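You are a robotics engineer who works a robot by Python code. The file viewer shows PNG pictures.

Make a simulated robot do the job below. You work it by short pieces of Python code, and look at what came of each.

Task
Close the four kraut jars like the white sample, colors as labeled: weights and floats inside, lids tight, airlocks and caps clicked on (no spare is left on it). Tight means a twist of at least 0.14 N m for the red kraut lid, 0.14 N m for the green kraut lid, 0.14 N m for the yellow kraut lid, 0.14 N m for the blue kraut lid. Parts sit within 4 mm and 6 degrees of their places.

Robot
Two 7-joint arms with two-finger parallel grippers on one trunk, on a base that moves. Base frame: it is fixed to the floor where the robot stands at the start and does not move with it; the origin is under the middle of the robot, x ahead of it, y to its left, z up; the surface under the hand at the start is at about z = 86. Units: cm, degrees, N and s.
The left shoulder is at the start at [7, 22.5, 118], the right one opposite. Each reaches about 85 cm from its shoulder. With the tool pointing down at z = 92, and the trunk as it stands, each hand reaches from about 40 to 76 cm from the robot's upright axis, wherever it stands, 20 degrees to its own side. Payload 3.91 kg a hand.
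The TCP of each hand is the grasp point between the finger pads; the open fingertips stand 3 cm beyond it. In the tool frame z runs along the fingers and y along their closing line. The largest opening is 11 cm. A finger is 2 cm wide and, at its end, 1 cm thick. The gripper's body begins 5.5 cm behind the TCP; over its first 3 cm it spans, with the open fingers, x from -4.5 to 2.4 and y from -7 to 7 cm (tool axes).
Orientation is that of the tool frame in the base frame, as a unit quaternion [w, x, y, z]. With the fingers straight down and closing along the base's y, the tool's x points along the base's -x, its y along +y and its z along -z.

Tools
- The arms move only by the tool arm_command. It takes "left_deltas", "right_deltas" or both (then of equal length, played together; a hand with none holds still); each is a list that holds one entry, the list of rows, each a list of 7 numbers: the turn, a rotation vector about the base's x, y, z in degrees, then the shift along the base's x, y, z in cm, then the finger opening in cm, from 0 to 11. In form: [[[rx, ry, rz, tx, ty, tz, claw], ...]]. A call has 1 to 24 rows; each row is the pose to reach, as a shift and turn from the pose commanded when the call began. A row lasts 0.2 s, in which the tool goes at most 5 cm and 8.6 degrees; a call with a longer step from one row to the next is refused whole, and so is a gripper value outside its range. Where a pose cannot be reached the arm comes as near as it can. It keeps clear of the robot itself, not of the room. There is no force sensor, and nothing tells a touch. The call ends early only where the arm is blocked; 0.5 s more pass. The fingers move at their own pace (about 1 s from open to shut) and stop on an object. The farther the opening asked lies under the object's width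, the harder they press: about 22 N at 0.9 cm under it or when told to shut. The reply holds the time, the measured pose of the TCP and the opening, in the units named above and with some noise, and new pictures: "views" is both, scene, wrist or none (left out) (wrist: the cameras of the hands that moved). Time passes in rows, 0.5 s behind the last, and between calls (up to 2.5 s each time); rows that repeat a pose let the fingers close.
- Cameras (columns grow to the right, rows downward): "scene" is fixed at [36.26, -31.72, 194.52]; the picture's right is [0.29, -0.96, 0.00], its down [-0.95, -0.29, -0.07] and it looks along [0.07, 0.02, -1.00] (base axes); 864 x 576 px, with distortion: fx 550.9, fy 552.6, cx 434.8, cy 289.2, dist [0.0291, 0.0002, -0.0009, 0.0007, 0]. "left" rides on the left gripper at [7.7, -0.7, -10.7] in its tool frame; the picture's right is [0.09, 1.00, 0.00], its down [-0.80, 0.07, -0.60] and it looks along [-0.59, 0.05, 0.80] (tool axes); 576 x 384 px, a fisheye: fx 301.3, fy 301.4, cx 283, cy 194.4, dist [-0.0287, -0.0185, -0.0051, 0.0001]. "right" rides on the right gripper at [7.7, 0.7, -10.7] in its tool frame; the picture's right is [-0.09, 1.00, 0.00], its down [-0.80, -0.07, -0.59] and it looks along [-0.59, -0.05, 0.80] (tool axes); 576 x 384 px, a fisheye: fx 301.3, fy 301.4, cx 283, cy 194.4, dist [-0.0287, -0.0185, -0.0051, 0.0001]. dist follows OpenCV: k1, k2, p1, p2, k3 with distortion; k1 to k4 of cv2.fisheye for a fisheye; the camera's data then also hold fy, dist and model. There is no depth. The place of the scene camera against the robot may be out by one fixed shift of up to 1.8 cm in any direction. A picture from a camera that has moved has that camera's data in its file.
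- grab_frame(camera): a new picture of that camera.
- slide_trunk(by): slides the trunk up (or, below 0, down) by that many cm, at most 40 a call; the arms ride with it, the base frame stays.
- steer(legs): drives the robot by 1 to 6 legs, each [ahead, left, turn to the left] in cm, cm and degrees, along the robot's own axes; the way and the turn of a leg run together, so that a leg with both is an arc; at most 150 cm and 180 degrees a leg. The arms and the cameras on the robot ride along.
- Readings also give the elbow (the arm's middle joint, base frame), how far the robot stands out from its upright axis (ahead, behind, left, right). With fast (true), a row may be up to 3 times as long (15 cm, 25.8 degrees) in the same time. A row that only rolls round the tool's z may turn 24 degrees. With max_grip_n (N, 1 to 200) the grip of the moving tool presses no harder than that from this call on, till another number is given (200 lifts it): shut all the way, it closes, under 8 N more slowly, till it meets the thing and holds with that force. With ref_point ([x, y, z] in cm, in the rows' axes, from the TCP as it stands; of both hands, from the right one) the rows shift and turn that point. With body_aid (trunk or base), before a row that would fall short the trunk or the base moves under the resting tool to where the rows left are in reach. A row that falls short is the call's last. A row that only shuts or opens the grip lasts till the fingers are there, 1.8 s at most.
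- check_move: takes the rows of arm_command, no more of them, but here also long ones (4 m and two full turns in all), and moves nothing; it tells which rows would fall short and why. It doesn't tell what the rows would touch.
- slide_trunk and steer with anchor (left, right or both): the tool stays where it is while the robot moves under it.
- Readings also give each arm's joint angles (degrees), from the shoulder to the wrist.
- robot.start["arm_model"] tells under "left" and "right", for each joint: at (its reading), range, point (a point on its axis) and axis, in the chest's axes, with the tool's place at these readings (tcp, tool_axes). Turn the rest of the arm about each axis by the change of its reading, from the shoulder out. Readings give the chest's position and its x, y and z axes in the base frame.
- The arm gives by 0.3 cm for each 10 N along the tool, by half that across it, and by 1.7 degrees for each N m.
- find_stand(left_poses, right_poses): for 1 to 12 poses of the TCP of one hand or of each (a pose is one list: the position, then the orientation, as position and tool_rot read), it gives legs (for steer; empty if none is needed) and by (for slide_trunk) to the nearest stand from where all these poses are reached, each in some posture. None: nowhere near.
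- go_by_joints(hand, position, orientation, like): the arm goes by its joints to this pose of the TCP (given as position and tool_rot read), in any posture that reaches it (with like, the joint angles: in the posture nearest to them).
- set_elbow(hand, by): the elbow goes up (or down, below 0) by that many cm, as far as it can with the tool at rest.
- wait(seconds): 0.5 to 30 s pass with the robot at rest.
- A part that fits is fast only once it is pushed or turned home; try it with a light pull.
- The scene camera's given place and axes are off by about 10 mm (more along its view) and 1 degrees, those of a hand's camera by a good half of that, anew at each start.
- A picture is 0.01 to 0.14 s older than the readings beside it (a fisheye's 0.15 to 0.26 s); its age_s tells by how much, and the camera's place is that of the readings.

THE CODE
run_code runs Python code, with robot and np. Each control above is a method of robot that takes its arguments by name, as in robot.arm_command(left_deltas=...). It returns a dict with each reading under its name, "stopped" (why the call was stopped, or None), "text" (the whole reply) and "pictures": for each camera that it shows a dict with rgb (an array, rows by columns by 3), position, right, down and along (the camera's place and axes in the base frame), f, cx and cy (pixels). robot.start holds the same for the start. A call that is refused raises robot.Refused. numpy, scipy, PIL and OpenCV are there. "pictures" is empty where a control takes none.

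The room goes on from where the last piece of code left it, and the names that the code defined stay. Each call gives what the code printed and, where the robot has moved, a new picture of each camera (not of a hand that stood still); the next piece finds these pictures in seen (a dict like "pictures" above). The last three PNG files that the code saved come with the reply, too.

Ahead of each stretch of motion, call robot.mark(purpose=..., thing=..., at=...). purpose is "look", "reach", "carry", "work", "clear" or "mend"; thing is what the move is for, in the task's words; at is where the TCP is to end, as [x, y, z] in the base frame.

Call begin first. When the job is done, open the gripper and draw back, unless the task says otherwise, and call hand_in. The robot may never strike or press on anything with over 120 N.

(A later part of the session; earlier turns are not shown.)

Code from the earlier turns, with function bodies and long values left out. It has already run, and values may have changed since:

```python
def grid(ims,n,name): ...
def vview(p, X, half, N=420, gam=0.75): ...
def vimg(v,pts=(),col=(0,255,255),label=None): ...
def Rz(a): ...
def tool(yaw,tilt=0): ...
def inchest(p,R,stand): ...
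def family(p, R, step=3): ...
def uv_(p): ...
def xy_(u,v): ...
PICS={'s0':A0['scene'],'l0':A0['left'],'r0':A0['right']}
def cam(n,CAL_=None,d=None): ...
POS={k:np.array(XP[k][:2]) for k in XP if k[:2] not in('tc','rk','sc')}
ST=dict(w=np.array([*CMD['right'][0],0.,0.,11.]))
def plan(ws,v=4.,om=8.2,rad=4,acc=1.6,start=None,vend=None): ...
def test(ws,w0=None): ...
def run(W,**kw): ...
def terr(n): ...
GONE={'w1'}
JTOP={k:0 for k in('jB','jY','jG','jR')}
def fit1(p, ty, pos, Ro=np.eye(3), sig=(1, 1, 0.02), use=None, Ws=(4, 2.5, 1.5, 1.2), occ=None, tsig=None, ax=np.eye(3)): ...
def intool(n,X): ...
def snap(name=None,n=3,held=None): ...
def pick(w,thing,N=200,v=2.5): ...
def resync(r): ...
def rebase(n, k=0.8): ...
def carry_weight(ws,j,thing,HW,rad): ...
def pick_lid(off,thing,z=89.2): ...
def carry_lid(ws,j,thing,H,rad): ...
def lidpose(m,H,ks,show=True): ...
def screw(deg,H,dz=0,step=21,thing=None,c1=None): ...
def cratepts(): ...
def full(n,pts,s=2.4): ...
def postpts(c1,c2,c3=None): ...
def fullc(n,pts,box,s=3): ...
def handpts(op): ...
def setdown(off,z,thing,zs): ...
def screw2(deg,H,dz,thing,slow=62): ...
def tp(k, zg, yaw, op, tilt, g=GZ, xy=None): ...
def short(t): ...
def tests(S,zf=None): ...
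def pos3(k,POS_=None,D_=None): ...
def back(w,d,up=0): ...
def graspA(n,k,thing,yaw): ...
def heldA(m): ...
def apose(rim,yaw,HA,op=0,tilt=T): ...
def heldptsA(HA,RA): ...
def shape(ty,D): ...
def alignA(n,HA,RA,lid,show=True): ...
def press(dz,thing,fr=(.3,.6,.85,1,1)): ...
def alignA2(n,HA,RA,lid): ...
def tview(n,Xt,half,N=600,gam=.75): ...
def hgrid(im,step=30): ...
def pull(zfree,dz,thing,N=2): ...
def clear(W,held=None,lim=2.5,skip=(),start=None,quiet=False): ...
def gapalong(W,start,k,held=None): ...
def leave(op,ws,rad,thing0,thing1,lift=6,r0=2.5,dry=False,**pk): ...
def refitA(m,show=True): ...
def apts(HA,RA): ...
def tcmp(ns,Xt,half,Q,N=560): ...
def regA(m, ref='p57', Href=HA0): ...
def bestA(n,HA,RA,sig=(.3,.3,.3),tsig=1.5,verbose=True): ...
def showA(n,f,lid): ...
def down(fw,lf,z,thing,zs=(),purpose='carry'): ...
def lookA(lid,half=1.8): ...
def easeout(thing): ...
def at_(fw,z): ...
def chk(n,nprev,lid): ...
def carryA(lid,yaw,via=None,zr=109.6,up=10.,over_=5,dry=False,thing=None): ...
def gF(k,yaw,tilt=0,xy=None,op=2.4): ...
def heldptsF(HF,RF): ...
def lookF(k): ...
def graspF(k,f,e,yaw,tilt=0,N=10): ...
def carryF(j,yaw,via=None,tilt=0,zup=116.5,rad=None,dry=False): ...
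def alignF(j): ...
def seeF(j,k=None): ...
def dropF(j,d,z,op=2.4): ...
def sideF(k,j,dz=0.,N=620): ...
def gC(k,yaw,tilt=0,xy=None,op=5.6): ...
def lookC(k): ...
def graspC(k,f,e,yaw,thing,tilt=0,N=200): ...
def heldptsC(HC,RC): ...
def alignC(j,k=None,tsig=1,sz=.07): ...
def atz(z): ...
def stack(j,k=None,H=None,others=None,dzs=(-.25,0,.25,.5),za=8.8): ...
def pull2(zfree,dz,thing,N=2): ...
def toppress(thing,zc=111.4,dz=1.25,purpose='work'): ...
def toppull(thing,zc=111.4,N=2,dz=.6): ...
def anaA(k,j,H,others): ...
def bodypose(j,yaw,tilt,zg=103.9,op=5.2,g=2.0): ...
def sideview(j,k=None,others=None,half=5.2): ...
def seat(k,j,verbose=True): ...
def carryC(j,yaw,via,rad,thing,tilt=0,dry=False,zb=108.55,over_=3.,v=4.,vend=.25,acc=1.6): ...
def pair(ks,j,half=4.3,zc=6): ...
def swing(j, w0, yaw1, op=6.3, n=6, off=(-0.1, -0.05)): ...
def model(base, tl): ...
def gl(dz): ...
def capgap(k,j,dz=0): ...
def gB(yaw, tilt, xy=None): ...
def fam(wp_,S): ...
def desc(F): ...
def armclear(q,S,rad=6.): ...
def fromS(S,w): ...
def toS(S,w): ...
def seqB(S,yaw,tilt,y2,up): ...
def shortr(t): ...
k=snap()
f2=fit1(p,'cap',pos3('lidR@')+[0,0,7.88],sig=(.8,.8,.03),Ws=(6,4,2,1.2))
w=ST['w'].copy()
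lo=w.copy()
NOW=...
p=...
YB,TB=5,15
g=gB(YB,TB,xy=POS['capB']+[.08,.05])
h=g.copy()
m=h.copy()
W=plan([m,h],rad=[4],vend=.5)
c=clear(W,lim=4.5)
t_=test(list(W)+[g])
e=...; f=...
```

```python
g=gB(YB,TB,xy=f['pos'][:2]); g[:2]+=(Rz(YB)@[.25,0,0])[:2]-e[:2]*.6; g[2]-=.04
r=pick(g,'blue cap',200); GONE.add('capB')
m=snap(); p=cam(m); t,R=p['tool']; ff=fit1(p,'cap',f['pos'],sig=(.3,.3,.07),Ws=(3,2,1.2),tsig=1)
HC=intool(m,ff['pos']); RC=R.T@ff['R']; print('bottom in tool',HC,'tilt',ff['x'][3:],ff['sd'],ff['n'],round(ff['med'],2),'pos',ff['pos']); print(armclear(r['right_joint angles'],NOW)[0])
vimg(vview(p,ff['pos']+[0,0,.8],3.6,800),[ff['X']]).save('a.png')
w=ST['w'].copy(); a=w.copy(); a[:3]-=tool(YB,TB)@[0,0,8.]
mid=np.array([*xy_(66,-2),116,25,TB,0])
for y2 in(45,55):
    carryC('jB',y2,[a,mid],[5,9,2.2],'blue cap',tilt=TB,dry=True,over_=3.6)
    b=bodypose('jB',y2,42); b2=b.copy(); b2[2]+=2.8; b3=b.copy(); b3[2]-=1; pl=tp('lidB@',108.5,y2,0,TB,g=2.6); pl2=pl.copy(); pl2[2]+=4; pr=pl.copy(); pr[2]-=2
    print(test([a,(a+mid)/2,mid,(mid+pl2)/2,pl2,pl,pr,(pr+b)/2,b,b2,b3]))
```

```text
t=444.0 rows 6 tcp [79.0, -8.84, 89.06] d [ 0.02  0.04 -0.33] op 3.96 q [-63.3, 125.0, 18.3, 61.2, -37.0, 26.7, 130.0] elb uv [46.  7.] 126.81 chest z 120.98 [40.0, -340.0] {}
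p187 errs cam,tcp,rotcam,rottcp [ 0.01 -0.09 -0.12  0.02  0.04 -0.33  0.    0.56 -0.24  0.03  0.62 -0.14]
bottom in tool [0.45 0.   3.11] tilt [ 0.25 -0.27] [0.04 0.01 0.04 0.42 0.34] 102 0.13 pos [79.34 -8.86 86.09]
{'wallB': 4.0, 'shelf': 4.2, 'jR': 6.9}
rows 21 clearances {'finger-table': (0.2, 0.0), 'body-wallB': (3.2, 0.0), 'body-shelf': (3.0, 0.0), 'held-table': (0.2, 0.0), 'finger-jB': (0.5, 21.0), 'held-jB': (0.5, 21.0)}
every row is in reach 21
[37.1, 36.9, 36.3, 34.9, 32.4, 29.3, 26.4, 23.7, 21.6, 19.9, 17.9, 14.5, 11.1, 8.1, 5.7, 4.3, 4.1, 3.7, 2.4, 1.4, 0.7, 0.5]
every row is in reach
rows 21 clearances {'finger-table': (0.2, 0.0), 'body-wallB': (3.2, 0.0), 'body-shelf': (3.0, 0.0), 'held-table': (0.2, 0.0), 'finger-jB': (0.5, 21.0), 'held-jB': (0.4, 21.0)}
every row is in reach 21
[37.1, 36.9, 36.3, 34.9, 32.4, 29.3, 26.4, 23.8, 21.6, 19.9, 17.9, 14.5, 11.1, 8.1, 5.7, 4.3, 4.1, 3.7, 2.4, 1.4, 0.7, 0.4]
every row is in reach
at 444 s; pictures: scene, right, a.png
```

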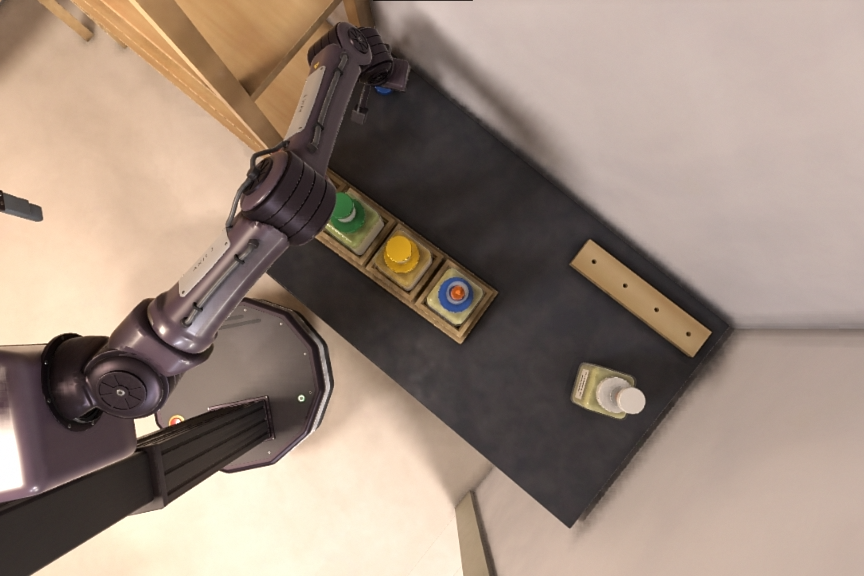

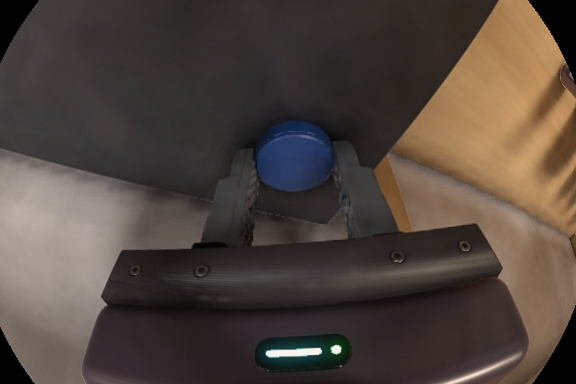

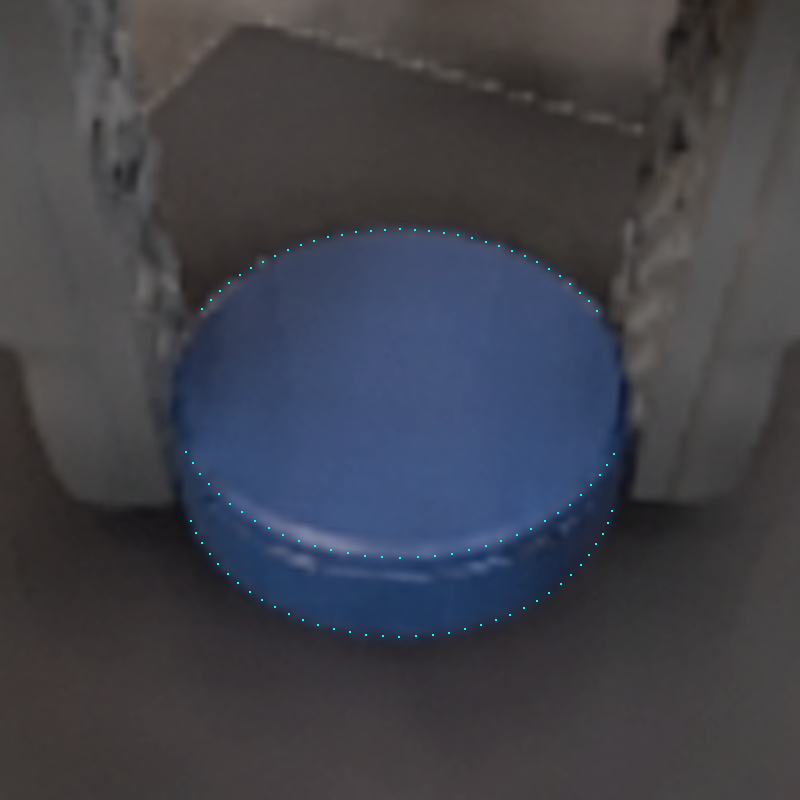

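```python
r=carryC('jB',50,[a,mid],[5,9,2.2],'blue cap',tilt=TB,over_=3.8,zb=108.7,v=3.8)
if r: print(armclear(r['right_joint angles'],NOW)[0]); k,d1,d2=alignC('jB')
```

```text
rows 22 clearances {'finger-table': (0.2, 0.0), 'body-wallB': (3.2, 0.0), 'body-shelf': (3.0, 0.0), 'held-table': (0.2, 0.0), 'finger-jB': (0.6, 22.0), 'held-jB': (0.6, 22.0)}
every row is in reach 22
[37.1, 36.9, 36.4, 35.1, 32.8, 30.0, 27.2, 24.7, 22.5, 20.7, 19.3, 16.8, 13.6, 10.4, 7.6, 5.4, 4.4, 4.4, 3.8, 2.5, 1.5, 0.9, 0.6]
t=448.9 rows 22 tcp [42.02, -35.03, 111.67] d [-0.04 -0.11 -0.15] op 3.96 q [44.3, 145.8, -69.5, 89.6, -72.6, 49.7, 27.9] elb uv [ 21. -15.] 138.36 chest z 121.1 [140.0, -200.0] {}
{}
p188 errs cam,tcp,rotcam,rottcp [ 0.04 -0.13  0.04 -0.04 -0.11 -0.15 -0.11  0.34 -0.06 -0.12  0.49  0.02]
cap in tool [ 0.43 -0.01  3.15] was [0.45 0.   3.11] axis [-0.22  0.32]
rim-bottom [ 0.25  0.07 -0.54] by lid [ 0.23  0.05 -0.59] rim [ 42.41 -34.49 108.08] 67 0.24 lid [ 42.41 -34.51  99.41] 113 0.31
at 449 s; pictures: scene, right, a.png
```

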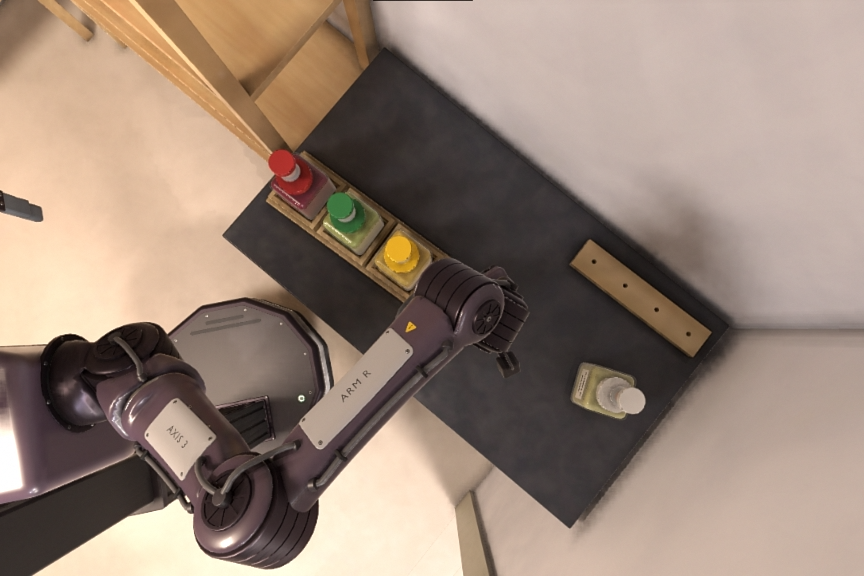

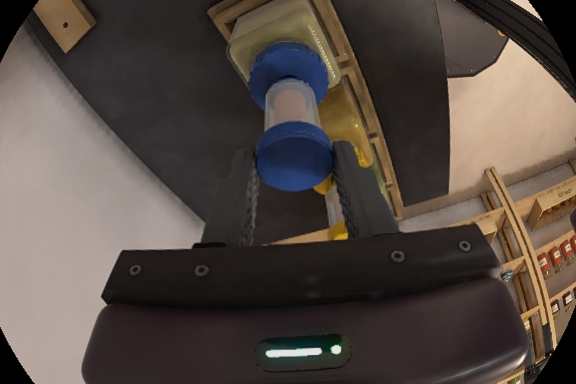

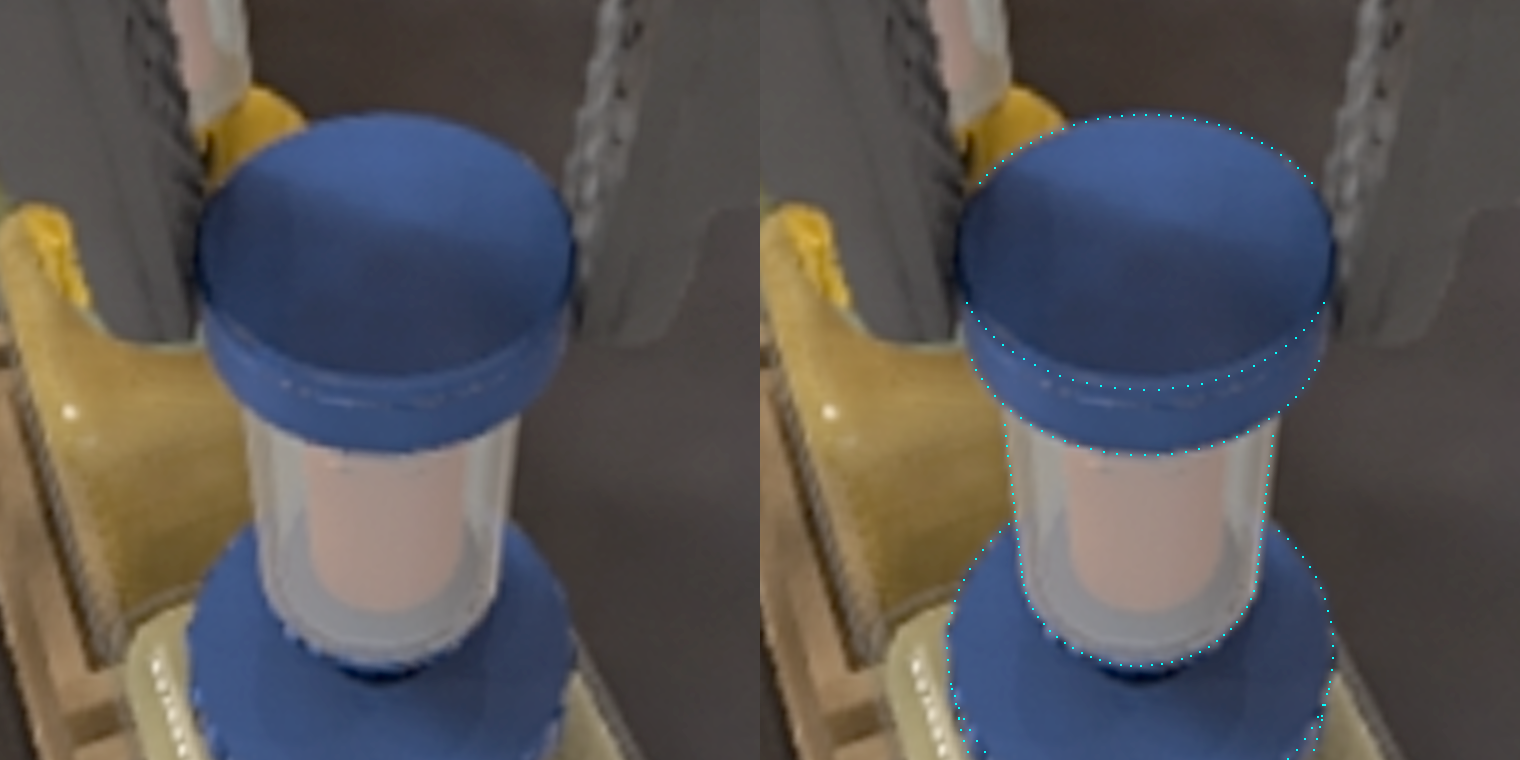

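```python
print(ST['w'])
down(.22,.06,110.7,'blue cap',zs=[111.7,111.45,111.1,110.85])
k,d1,d2=alignC('jB')
```

```text
[ 42.06 -34.92 111.82  50.    15.     0.  ]
t=450.3 rows 5 tcp [42.18, -34.81, 110.62] d [ 0.02 -0.1  -0.08] op 3.96 q [45.8, 145.3, -70.4, 90.8, -71.7, 48.0, 29.1] elb uv [ 21. -15.] 137.81 chest z 121.1 [140.0, -200.0] {}
p189 errs cam,tcp,rotcam,rottcp [ 0.08 -0.1  -0.09  0.02 -0.1  -0.08 -0.18  0.41 -0.05 -0.18  0.34 -0.  ]
cap in tool [ 0.43 -0.01  3.15] was [0.45 0.   3.11] axis [-0.22  0.41]
rim-bottom [ 0.06 -0.    0.63] by lid [ 0.04 -0.01  0.56] rim [ 42.48 -34.45 108.11] 62 0.34 lid [ 42.47 -34.48  99.41] 113 0.33
at 450 s; pictures: scene, right, a.png
```

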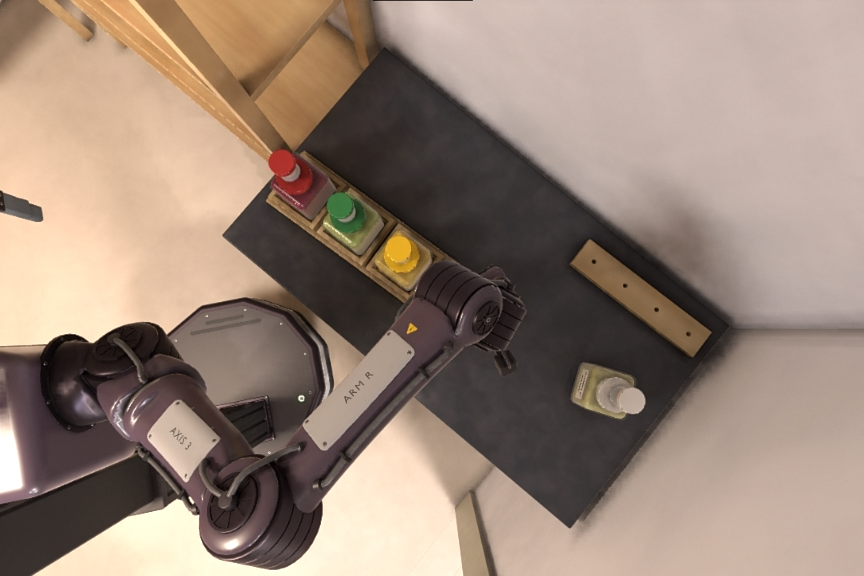

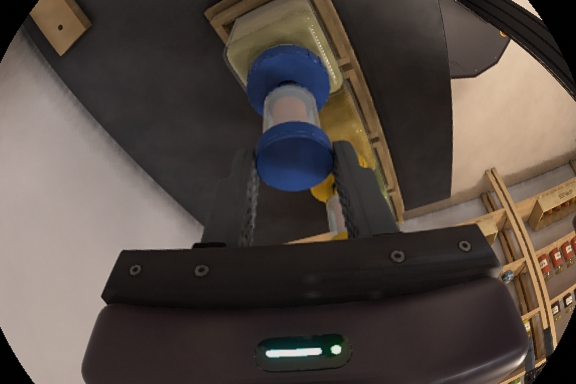

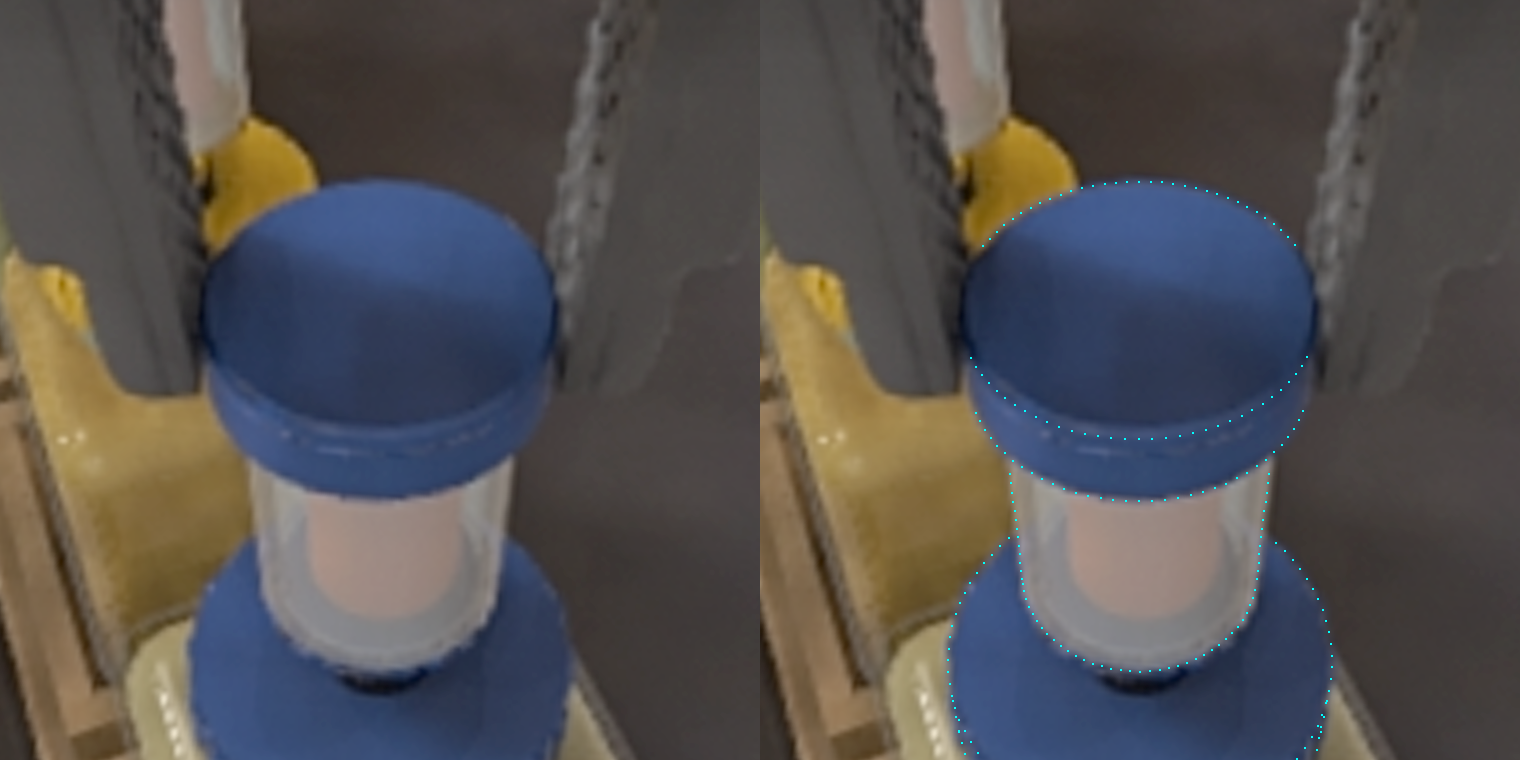

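```python
k0=k
down(.02,0,109.6,'blue cap',zs=[110.4,110.1,109.85,109.67,109.6],purpose='work')
kp=snap(); pair([k0,kp],'jB',half=5,zc=5.5)
```

```text
t=451.6 rows 6 tcp [42.15, -34.79, 110.29] d [-0.02 -0.09  0.69] op 3.96 q [46.7, 145.3, -71.0, 91.1, -71.1, 47.4, 29.4] elb uv [ 20. -15.] 137.38 chest z 120.94 [140.0, -200.0] {}
p190 errs cam,tcp,rotcam,rottcp [ 0.   -0.06  0.79 -0.02 -0.09  0.69 -0.28 -0.07 -0.1  -0.19 -0.17 -0.06]
p189 [ 42.47 -34.48  99.41] [ 2.45 -0.04 10.96]
p190 [ 42.45 -34.54  99.35] [ 2.46 -0.04 10.57]
at 452 s; pictures: scene, a.png
```

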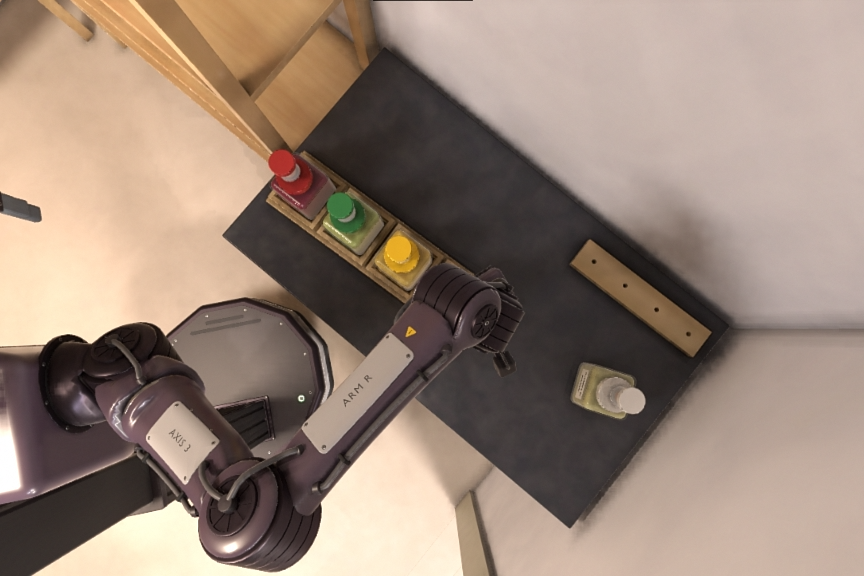

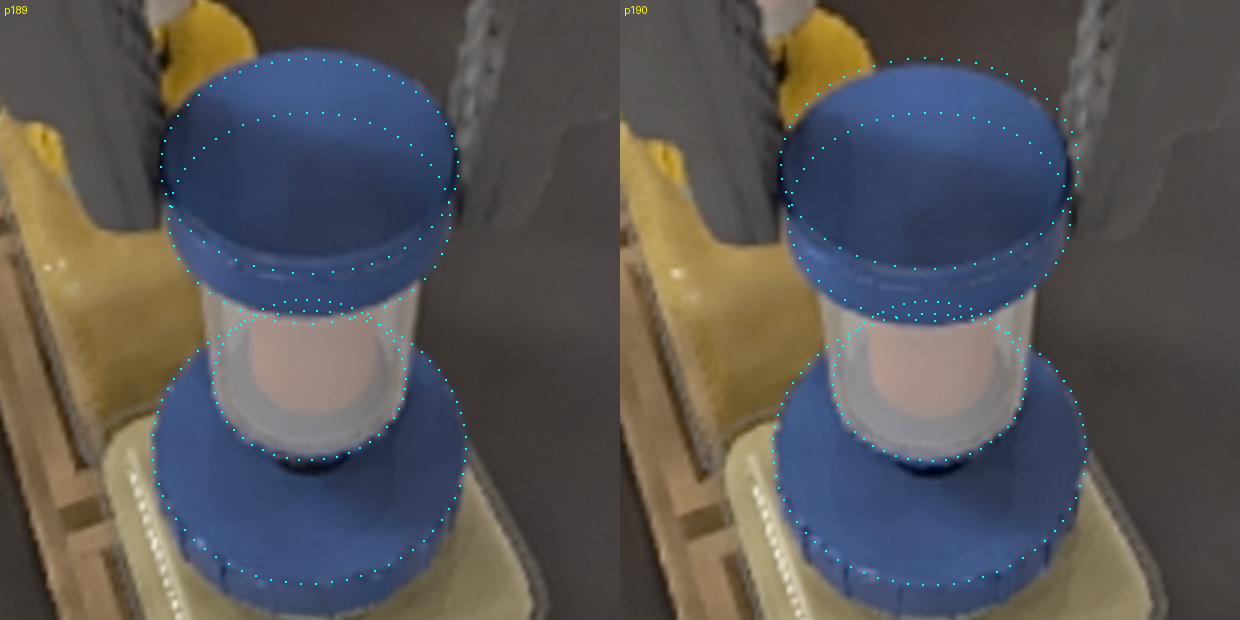

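```python
w=ST['w'].copy()
robot.mark(purpose='work',thing='blue cap',at=[round(float(x),1) for x in atz(110.85)[:3]])
run([atz(110.02),atz(110.27)]); run([atz(110.27)],max_grip_n=1)
ka=snap()
run([atz(z) for z in(110.35,110.47,110.62,110.77,110.85)])
kb=snap(); pair([kp,ka,kb],'jB',half=5,zc=5.5)
```

```text
t=452.2 rows 2 tcp [42.03, -34.79, 110.31] d [-0.14 -0.09  0.04] op 3.98 q [46.2, 145.2, -70.7, 91.0, -71.5, 47.8, 29.2] elb uv [ 21. -15.] 137.72 chest z 120.96 [140.0, -200.0] {}
t=453.2 rows 1 tcp [41.99, -34.81, 110.28] d [-0.18 -0.11  0.01] op 4.06 q [46.5, 145.3, -70.9, 91.1, -71.4, 47.8, 29.2] elb uv [ 21. -15.] 137.42 chest z 120.98 [140.0, -200.0] {}
p191 errs cam,tcp,rotcam,rottcp [-0.09 -0.14  0.14 -0.18 -0.11  0.01 -0.09  0.22 -0.05  0.02  0.18 -0.  ]
t=454.5 rows 5 tcp [42.24, -34.82, 110.7] d [ 0.07 -0.12 -0.15] op 4.06 q [45.7, 145.3, -70.2, 90.6, -71.8, 48.4, 28.9] elb uv [ 21. -15.] 137.94 chest z 120.99 [140.0, -200.0] {}
p192 errs cam,tcp,rotcam,rottcp [ 0.02 -0.19 -0.02  0.07 -0.12 -0.15  0.05  0.44 -0.05  0.08  0.33  0.02]
p190 [ 42.45 -34.54  99.35] [ 2.46 -0.04 10.57]
p191 [ 42.39 -34.52  99.4 ] [ 2.4  -0.09 10.67]
p192 [ 42.41 -34.49  99.4 ] [ 2.54  0.   11.1 ]
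at 455 s; pictures: scene, right, a.png
```

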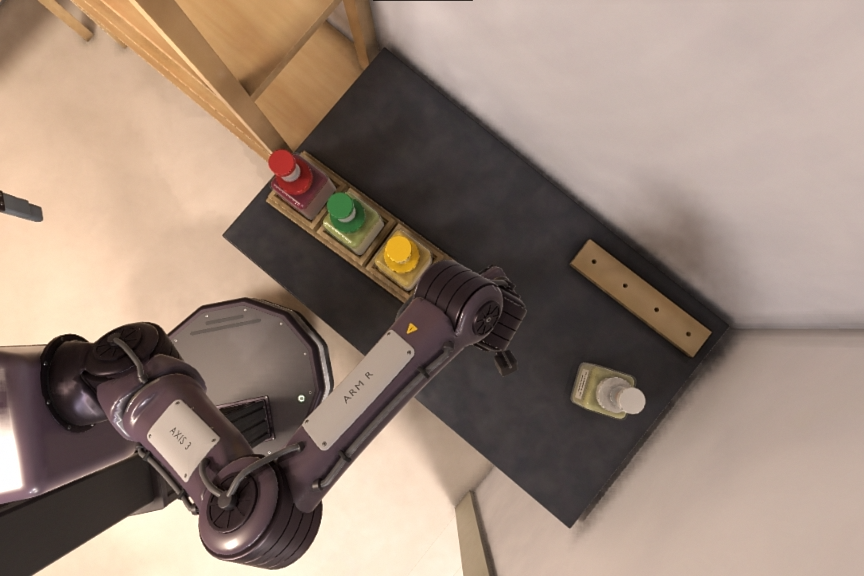

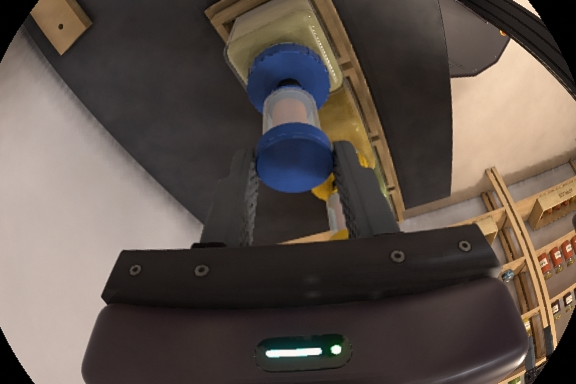

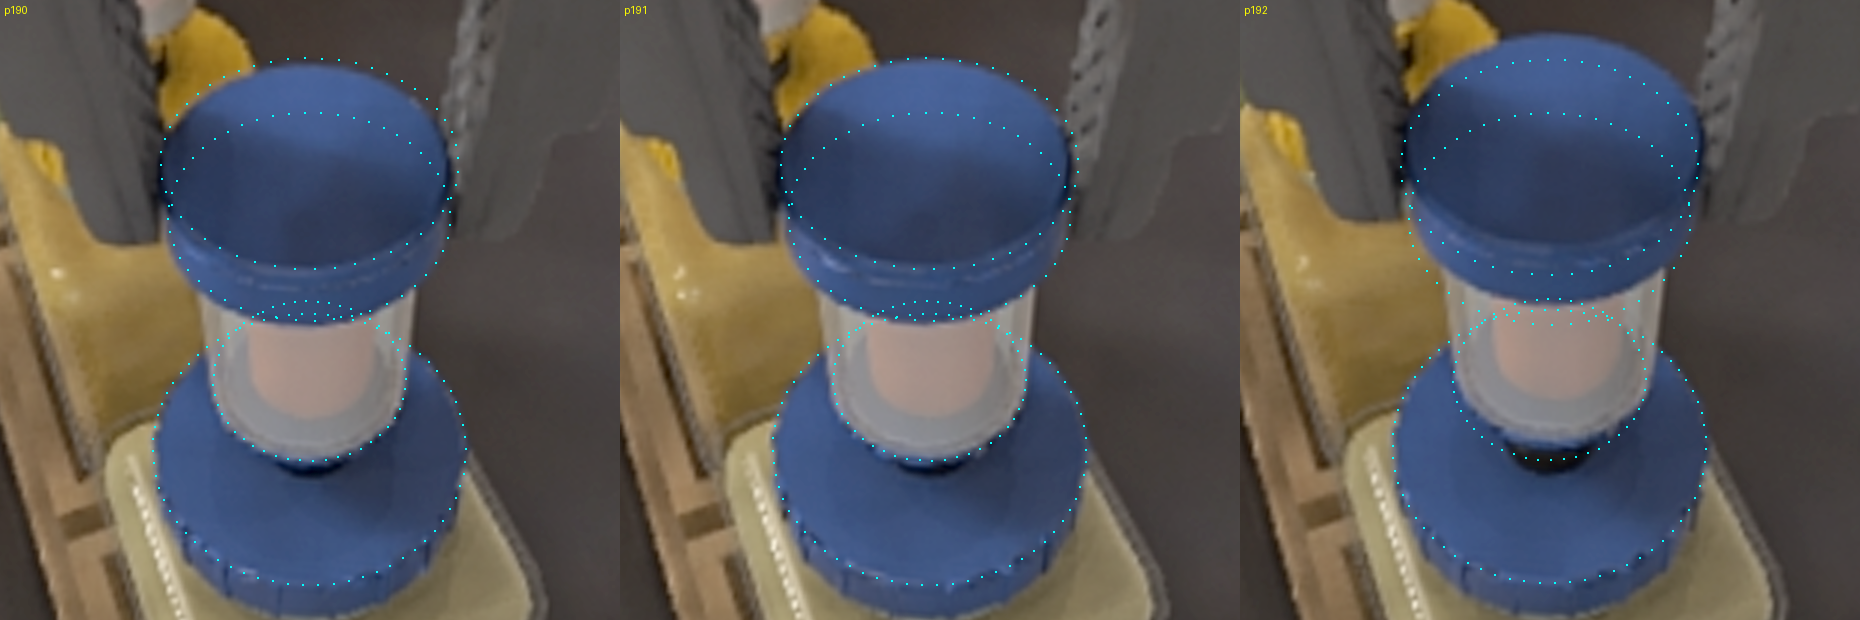

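```python
JTOP['jB']=3; POS['lidB@']=np.array([42.43,-34.51]); POS['jB']=POS['lidB@'].copy()
def swing(j,w0,yaw1,op=6.3,n=6,off=(-.1,-.05)):
    ws=[]; w0=w0.copy(); w0[5]=op
    b=bodypose(j,yaw1,42,op=op); b[:2]+=off
    p0=w0[:3]+tool(w0[3],w0[4])@[0,0,2.]; p1=b[:3]+tool(b[3],b[4])@[0,0,2.]
    for s in np.linspace(0,1,n+1)[1:]:
        yaw=w0[3]+(yaw1-w0[3])*min(1,s*1.25); tl=w0[4]+(42-w0[4])*s; p=p0+(p1-p0)*[s,s,s**1.3]
        ws.append(np.array([*(p-tool(yaw,tl)@[0,0,2.]),yaw,tl,op]))
    return w0,ws
w=ST['w'].copy(); lo=atz(110.38)
w0,ws=swing('jB',lo,50,off=(-.03,.08)); W=plan(ws,rad=1,start=w0,vend=.6); c=clear(W,start=w0,lim=3.5)
up=W[-1].copy(); up[2]+=2.5; dn=W[-1].copy(); dn[2]-=1
t_=test(list(W)+[up,dn],w0); print(t_)
if t_.startswith('every') and all(v[0]>=.9 for v in c.values()):
    robot.mark(purpose='mend',thing='blue airlock',at=[round(float(x),1) for x in W[-1,:3]])
    r=run([atz(110.62),atz(110.45),lo,w0]+list(W),max_grip_n=200); print(armclear(r['right_joint angles'],NOW)[0])
    k0,d0=sideview('jB'); seat(k0,'jB'); capgap(k0,'jB'); grid([PICS[k0]['im'],PICS[k0]['im2']],2,'b.png')
```

```text
rows 7 clearances {'finger-jB': (1.0, 7.0), 'body-jB': (2.9, 6.7)}
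every row is in reach
t=457.5 rows 11 tcp [41.71, -35.52, 105.23] d [ 0.17 -0.06 -0.16] op 6.3 q [64.7, 142.5, -88.2, 82.1, -64.1, 62.0, 20.8] elb uv [ 19. -19.] 130.85 chest z 120.99 [160.0, -280.0] {}
{'jB': 4.8}
p193 errs cam,tcp,rotcam,rottcp [ 0.09 -0.09  0.13  0.17 -0.06 -0.16 -0.09  0.28  0.14 -0.07  0.29  0.35]
p193 cmd z 105.39 hand-lid (fwd,left,up) [-1.34 -0.08  5.89] lid [ 42.44 -34.44  99.49] 151 0.39
p193 jB el 26 dist 16.4 dark 0.741 h 0.774
p193 jB cap edge 7.969 ring 3.868 gap 4.102 dist 14.8 camz 9.0
at 458 s; pictures: scene, right, b.png
```

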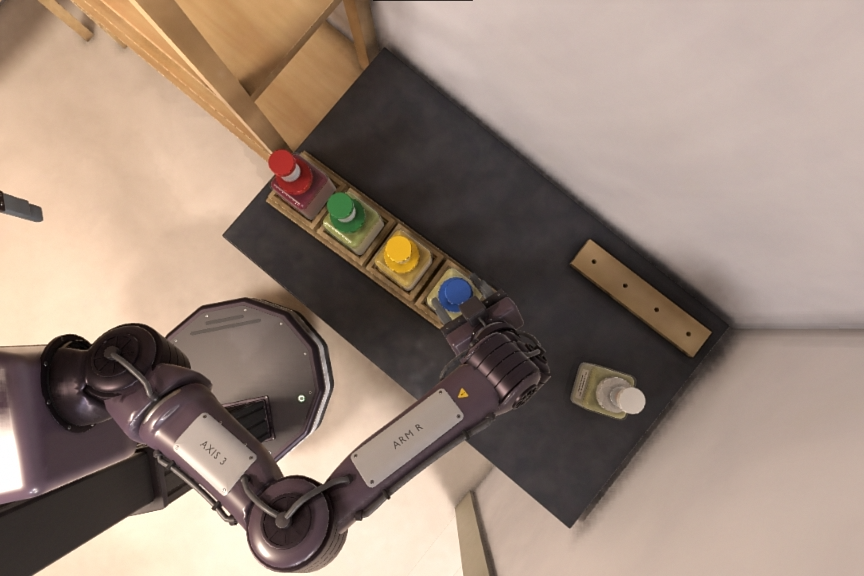

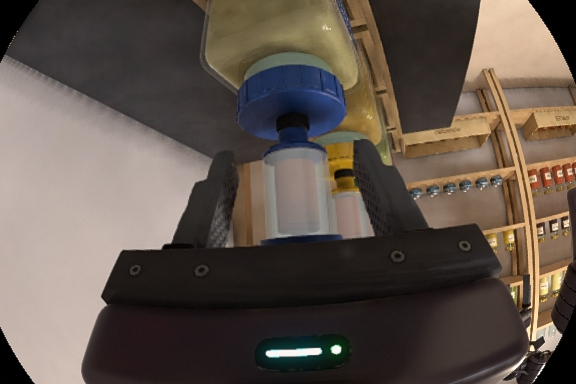

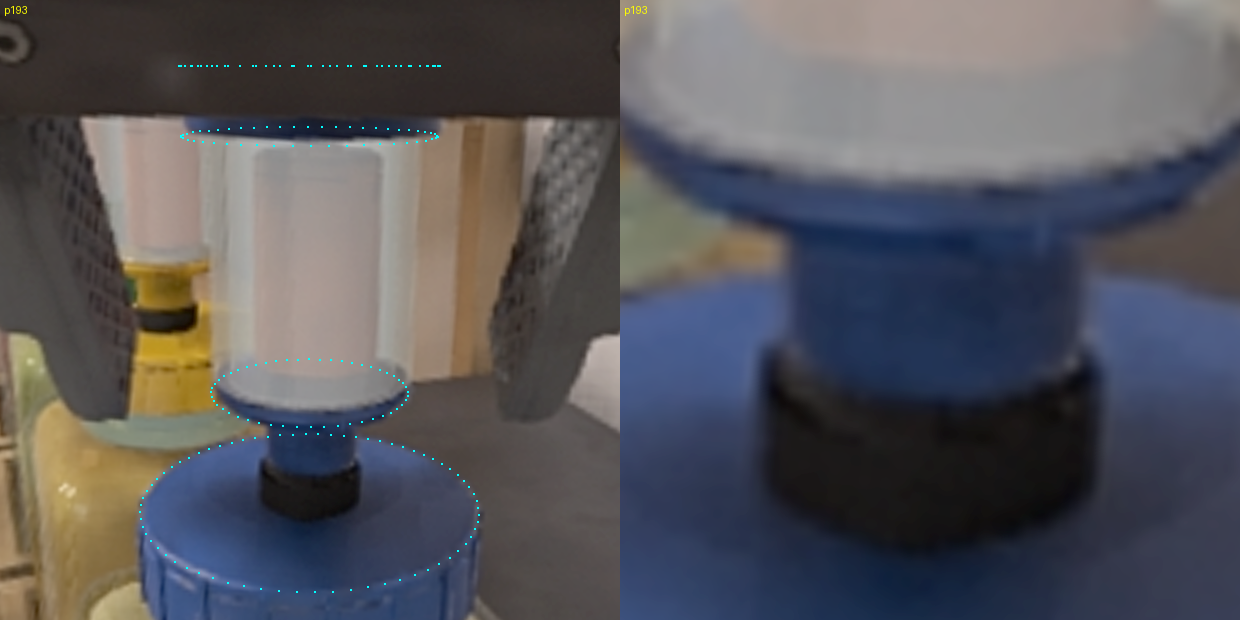

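```python
w=ST['w'].copy(); w[:2]+=(Rz(50)@[-.08,.05,0])[:2]; w[5]=0
robot.mark(purpose='mend',thing='blue airlock',at=[round(float(x),1) for x in atz(107.6)[:3]])
run([w],max_grip_n=200)
k0,d0=sideview('jB'); seat(k0,'jB')
run([atz(z) for z in(105.6,106.1,106.8,107.35,107.6)])
k1,d1=sideview('jB')
grid([PICS[k0]['im'],PICS[k0]['im2'],PICS[k1]['im'],PICS[k1]['im2']],2,'b.png')
```

```text
t=458.7 rows 1 tcp [41.61, -35.52, 105.32] d [ 0.16 -0.04 -0.07] op 3.3 q [64.4, 142.2, -88.2, 81.7, -64.2, 62.3, 20.7] elb uv [ 19. -19.] 130.67 chest z 120.99 [160.0, -280.0] {}
p194 errs cam,tcp,rotcam,rottcp [ 0.25 -0.2   0.16  0.16 -0.04 -0.07 -0.16  0.52  0.14 -0.1   0.56  0.14]
p194 cmd z 105.39 hand-lid (fwd,left,up) [-1.51 -0.06  5.97] lid [ 42.54 -34.39  99.45] 148 0.36
p194 jB el 26 dist 16.6 dark 0.731 h 0.763
t=460.0 rows 5 tcp [41.59, -35.67, 107.36] d [ 0.14 -0.19 -0.24] op 3.3 q [61.7, 143.1, -85.5, 81.5, -65.5, 64.5, 20.7] elb uv [ 20. -18.] 131.86 chest z 120.99 [160.0, -210.0] {}
p195 errs cam,tcp,rotcam,rottcp [ 0.05 -0.31  0.07  0.14 -0.19 -0.24 -0.11  0.42  0.13 -0.1   0.56  0.14]
p195 cmd z 107.6 hand-lid (fwd,left,up) [-1.5  -0.04  8.01] lid [ 42.46 -34.5   99.52] 141 0.31
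at 460 s; pictures: scene, right, b.png
```

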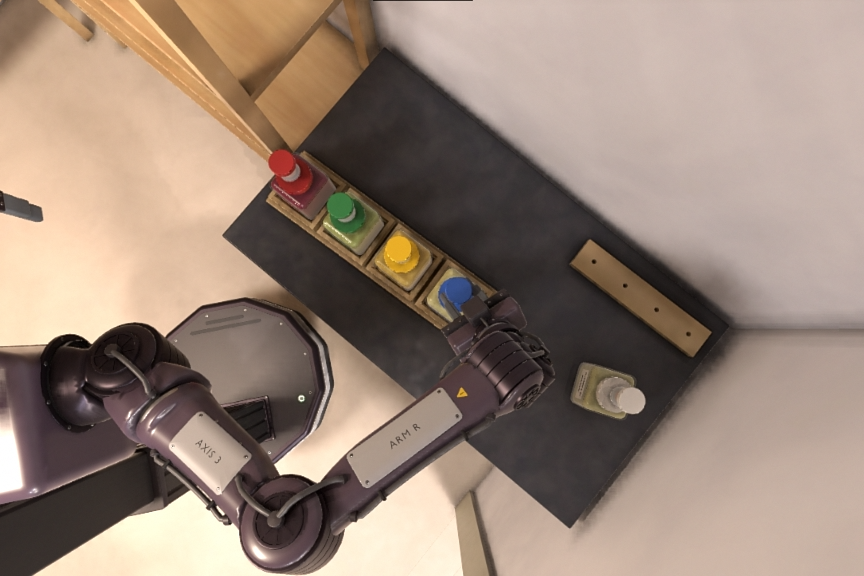

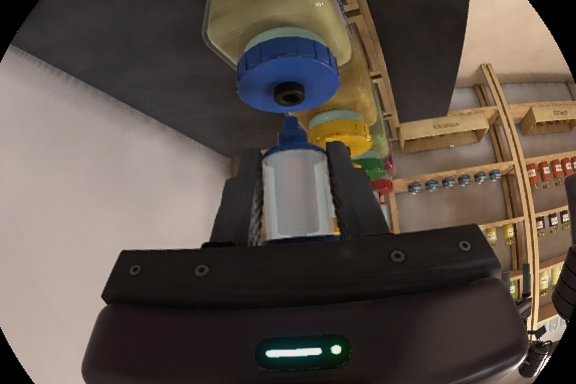

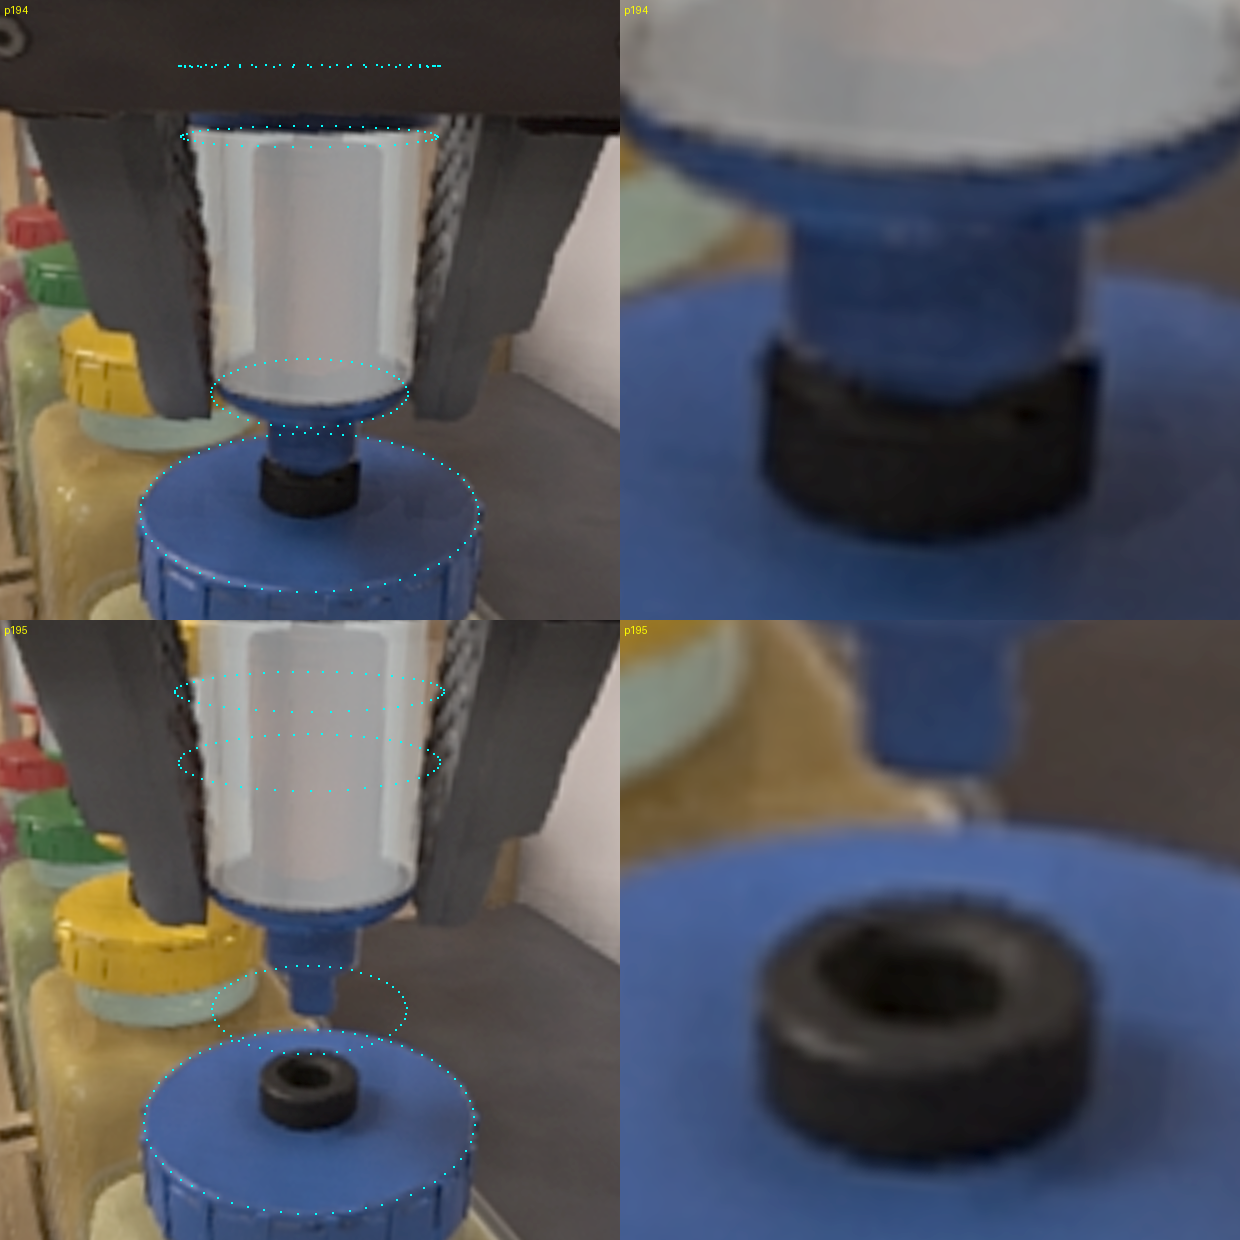

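```python
r=down(0,.05,105.6,'blue airlock',zs=[107.35,106.9,106.45,106.1,105.8],purpose='work')
if r['right_position'][2]-ST['w'][2]<.2:
    down(0,0,104.5,'blue airlock',zs=[105.3,104.98,104.72,104.55,104.5],purpose='work')
k1,d1=sideview('jB'); seat(k1,'jB'); capgap(k1,'jB')
grid([PICS[k1]['im'],PICS[k1]['im2']],2,'b.png')
```

```text
t=461.6 rows 6 tcp [41.48, -35.55, 105.46] d [ 0.07 -0.1  -0.14] op 3.3 q [64.2, 142.5, -88.1, 81.8, -64.3, 62.5, 20.6] elb uv [ 19. -19.] 130.68 chest z 120.98 [160.0, -280.0] {}
t=462.9 rows 6 tcp [41.41, -35.61, 105.2] d [-0.   -0.16  0.7 ] op 3.3 q [65.2, 142.4, -88.9, 81.7, -63.6, 62.2, 20.6] elb uv [ 19. -19.] 130.28 chest z 121.14 [160.0, -280.0] {}
p196 errs cam,tcp,rotcam,rottcp [ 0.02 -0.23  0.8  -0.   -0.16  0.7   0.01 -0.12  0.06 -0.02 -0.2   0.15]
p196 cmd z 104.5 hand-lid (fwd,left,up) [-1.49  0.03  5.77] lid [ 42.4  -34.48  99.33] 155 0.36
p196 jB el 25 dist 16.4 dark 0.688 h 0.711
p196 jB cap edge 7.886 ring 3.788 gap 4.098 dist 14.9 camz 8.8
at 463 s; pictures: scene, right, b.png
```

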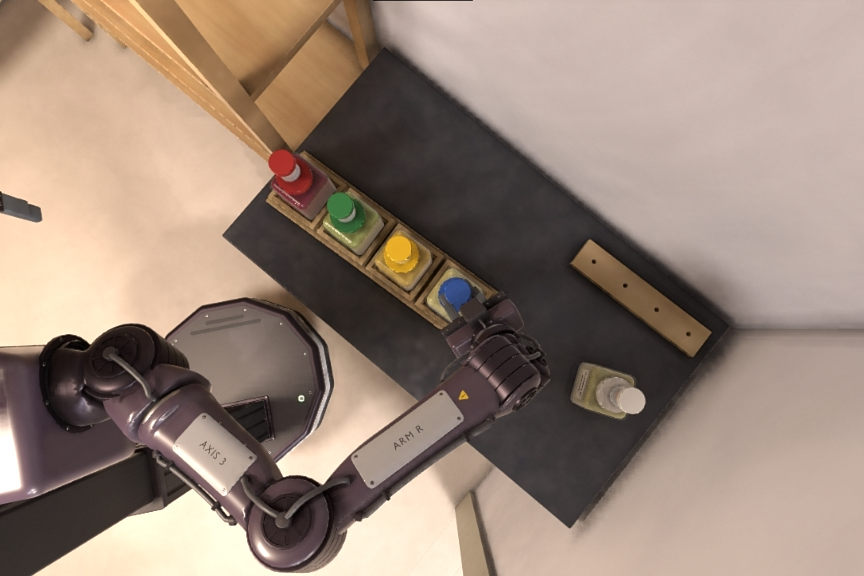

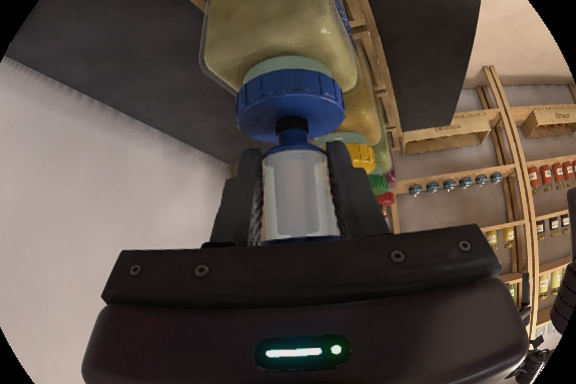

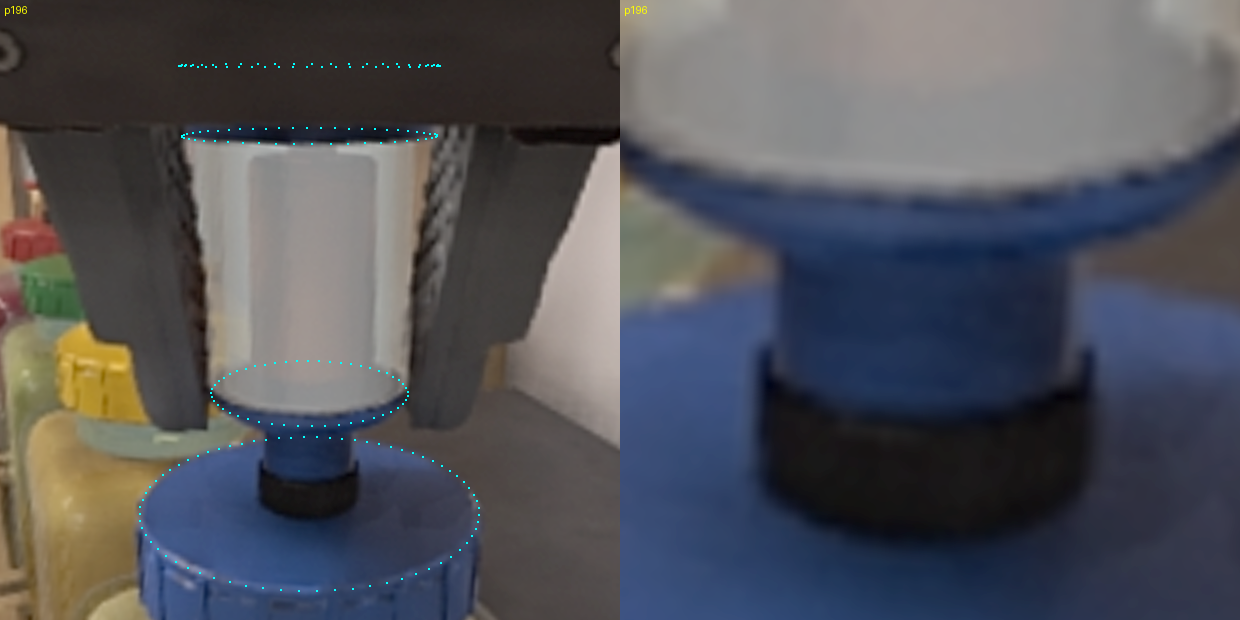

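```python
pull2(105.2,.62,'blue airlock',N=1.5)
k1,d1=sideview('jB'); seat(k1,'jB'); capgap(k1,'jB')
grid([PICS[k1]['im'],PICS[k1]['im2']],2,'b.png')
```

```text
t=463.6 rows 2 tcp [41.43, -35.6, 105.21] d [ 0.02 -0.15  0.01] op 3.3 q [65.0, 142.7, -88.5, 82.1, -63.8, 62.0, 20.7] elb uv [ 19. -19.] 130.25 chest z 121.02 [160.0, -280.0] {}
t=464.5 rows 1 tcp [41.39, -35.58, 105.24] d [-0.02 -0.13  0.04] op 3.39 q [64.9, 142.7, -88.4, 82.3, -63.9, 61.8, 20.7] elb uv [ 19. -19.] 130.64 chest z 121.05 [160.0, -280.0] {}
t=465.8 rows 5 tcp [41.5, -35.68, 105.59] d [ 0.09 -0.23 -0.23] op 3.4 q [64.3, 142.9, -87.7, 82.3, -64.2, 62.1, 20.8] elb uv [ 19. -19.] 130.7 chest z 121.05 [160.0, -220.0] {}
p197 errs cam,tcp,rotcam,rottcp [ 0.03 -0.14 -0.14  0.09 -0.23 -0.23 -0.36  0.4   0.06 -0.41  0.46 -0.01]
p197 cmd z 105.82 hand-lid (fwd,left,up) [-1.53  0.02  6.19] lid [ 42.46 -34.43  99.48] 148 0.36
p197 jB el 26 dist 16.7 dark 0.675 h 0.704
p197 jB cap edge 7.915 ring 3.803 gap 4.112 dist 15.0 camz 9.3
at 466 s; pictures: scene, right, b.png
```

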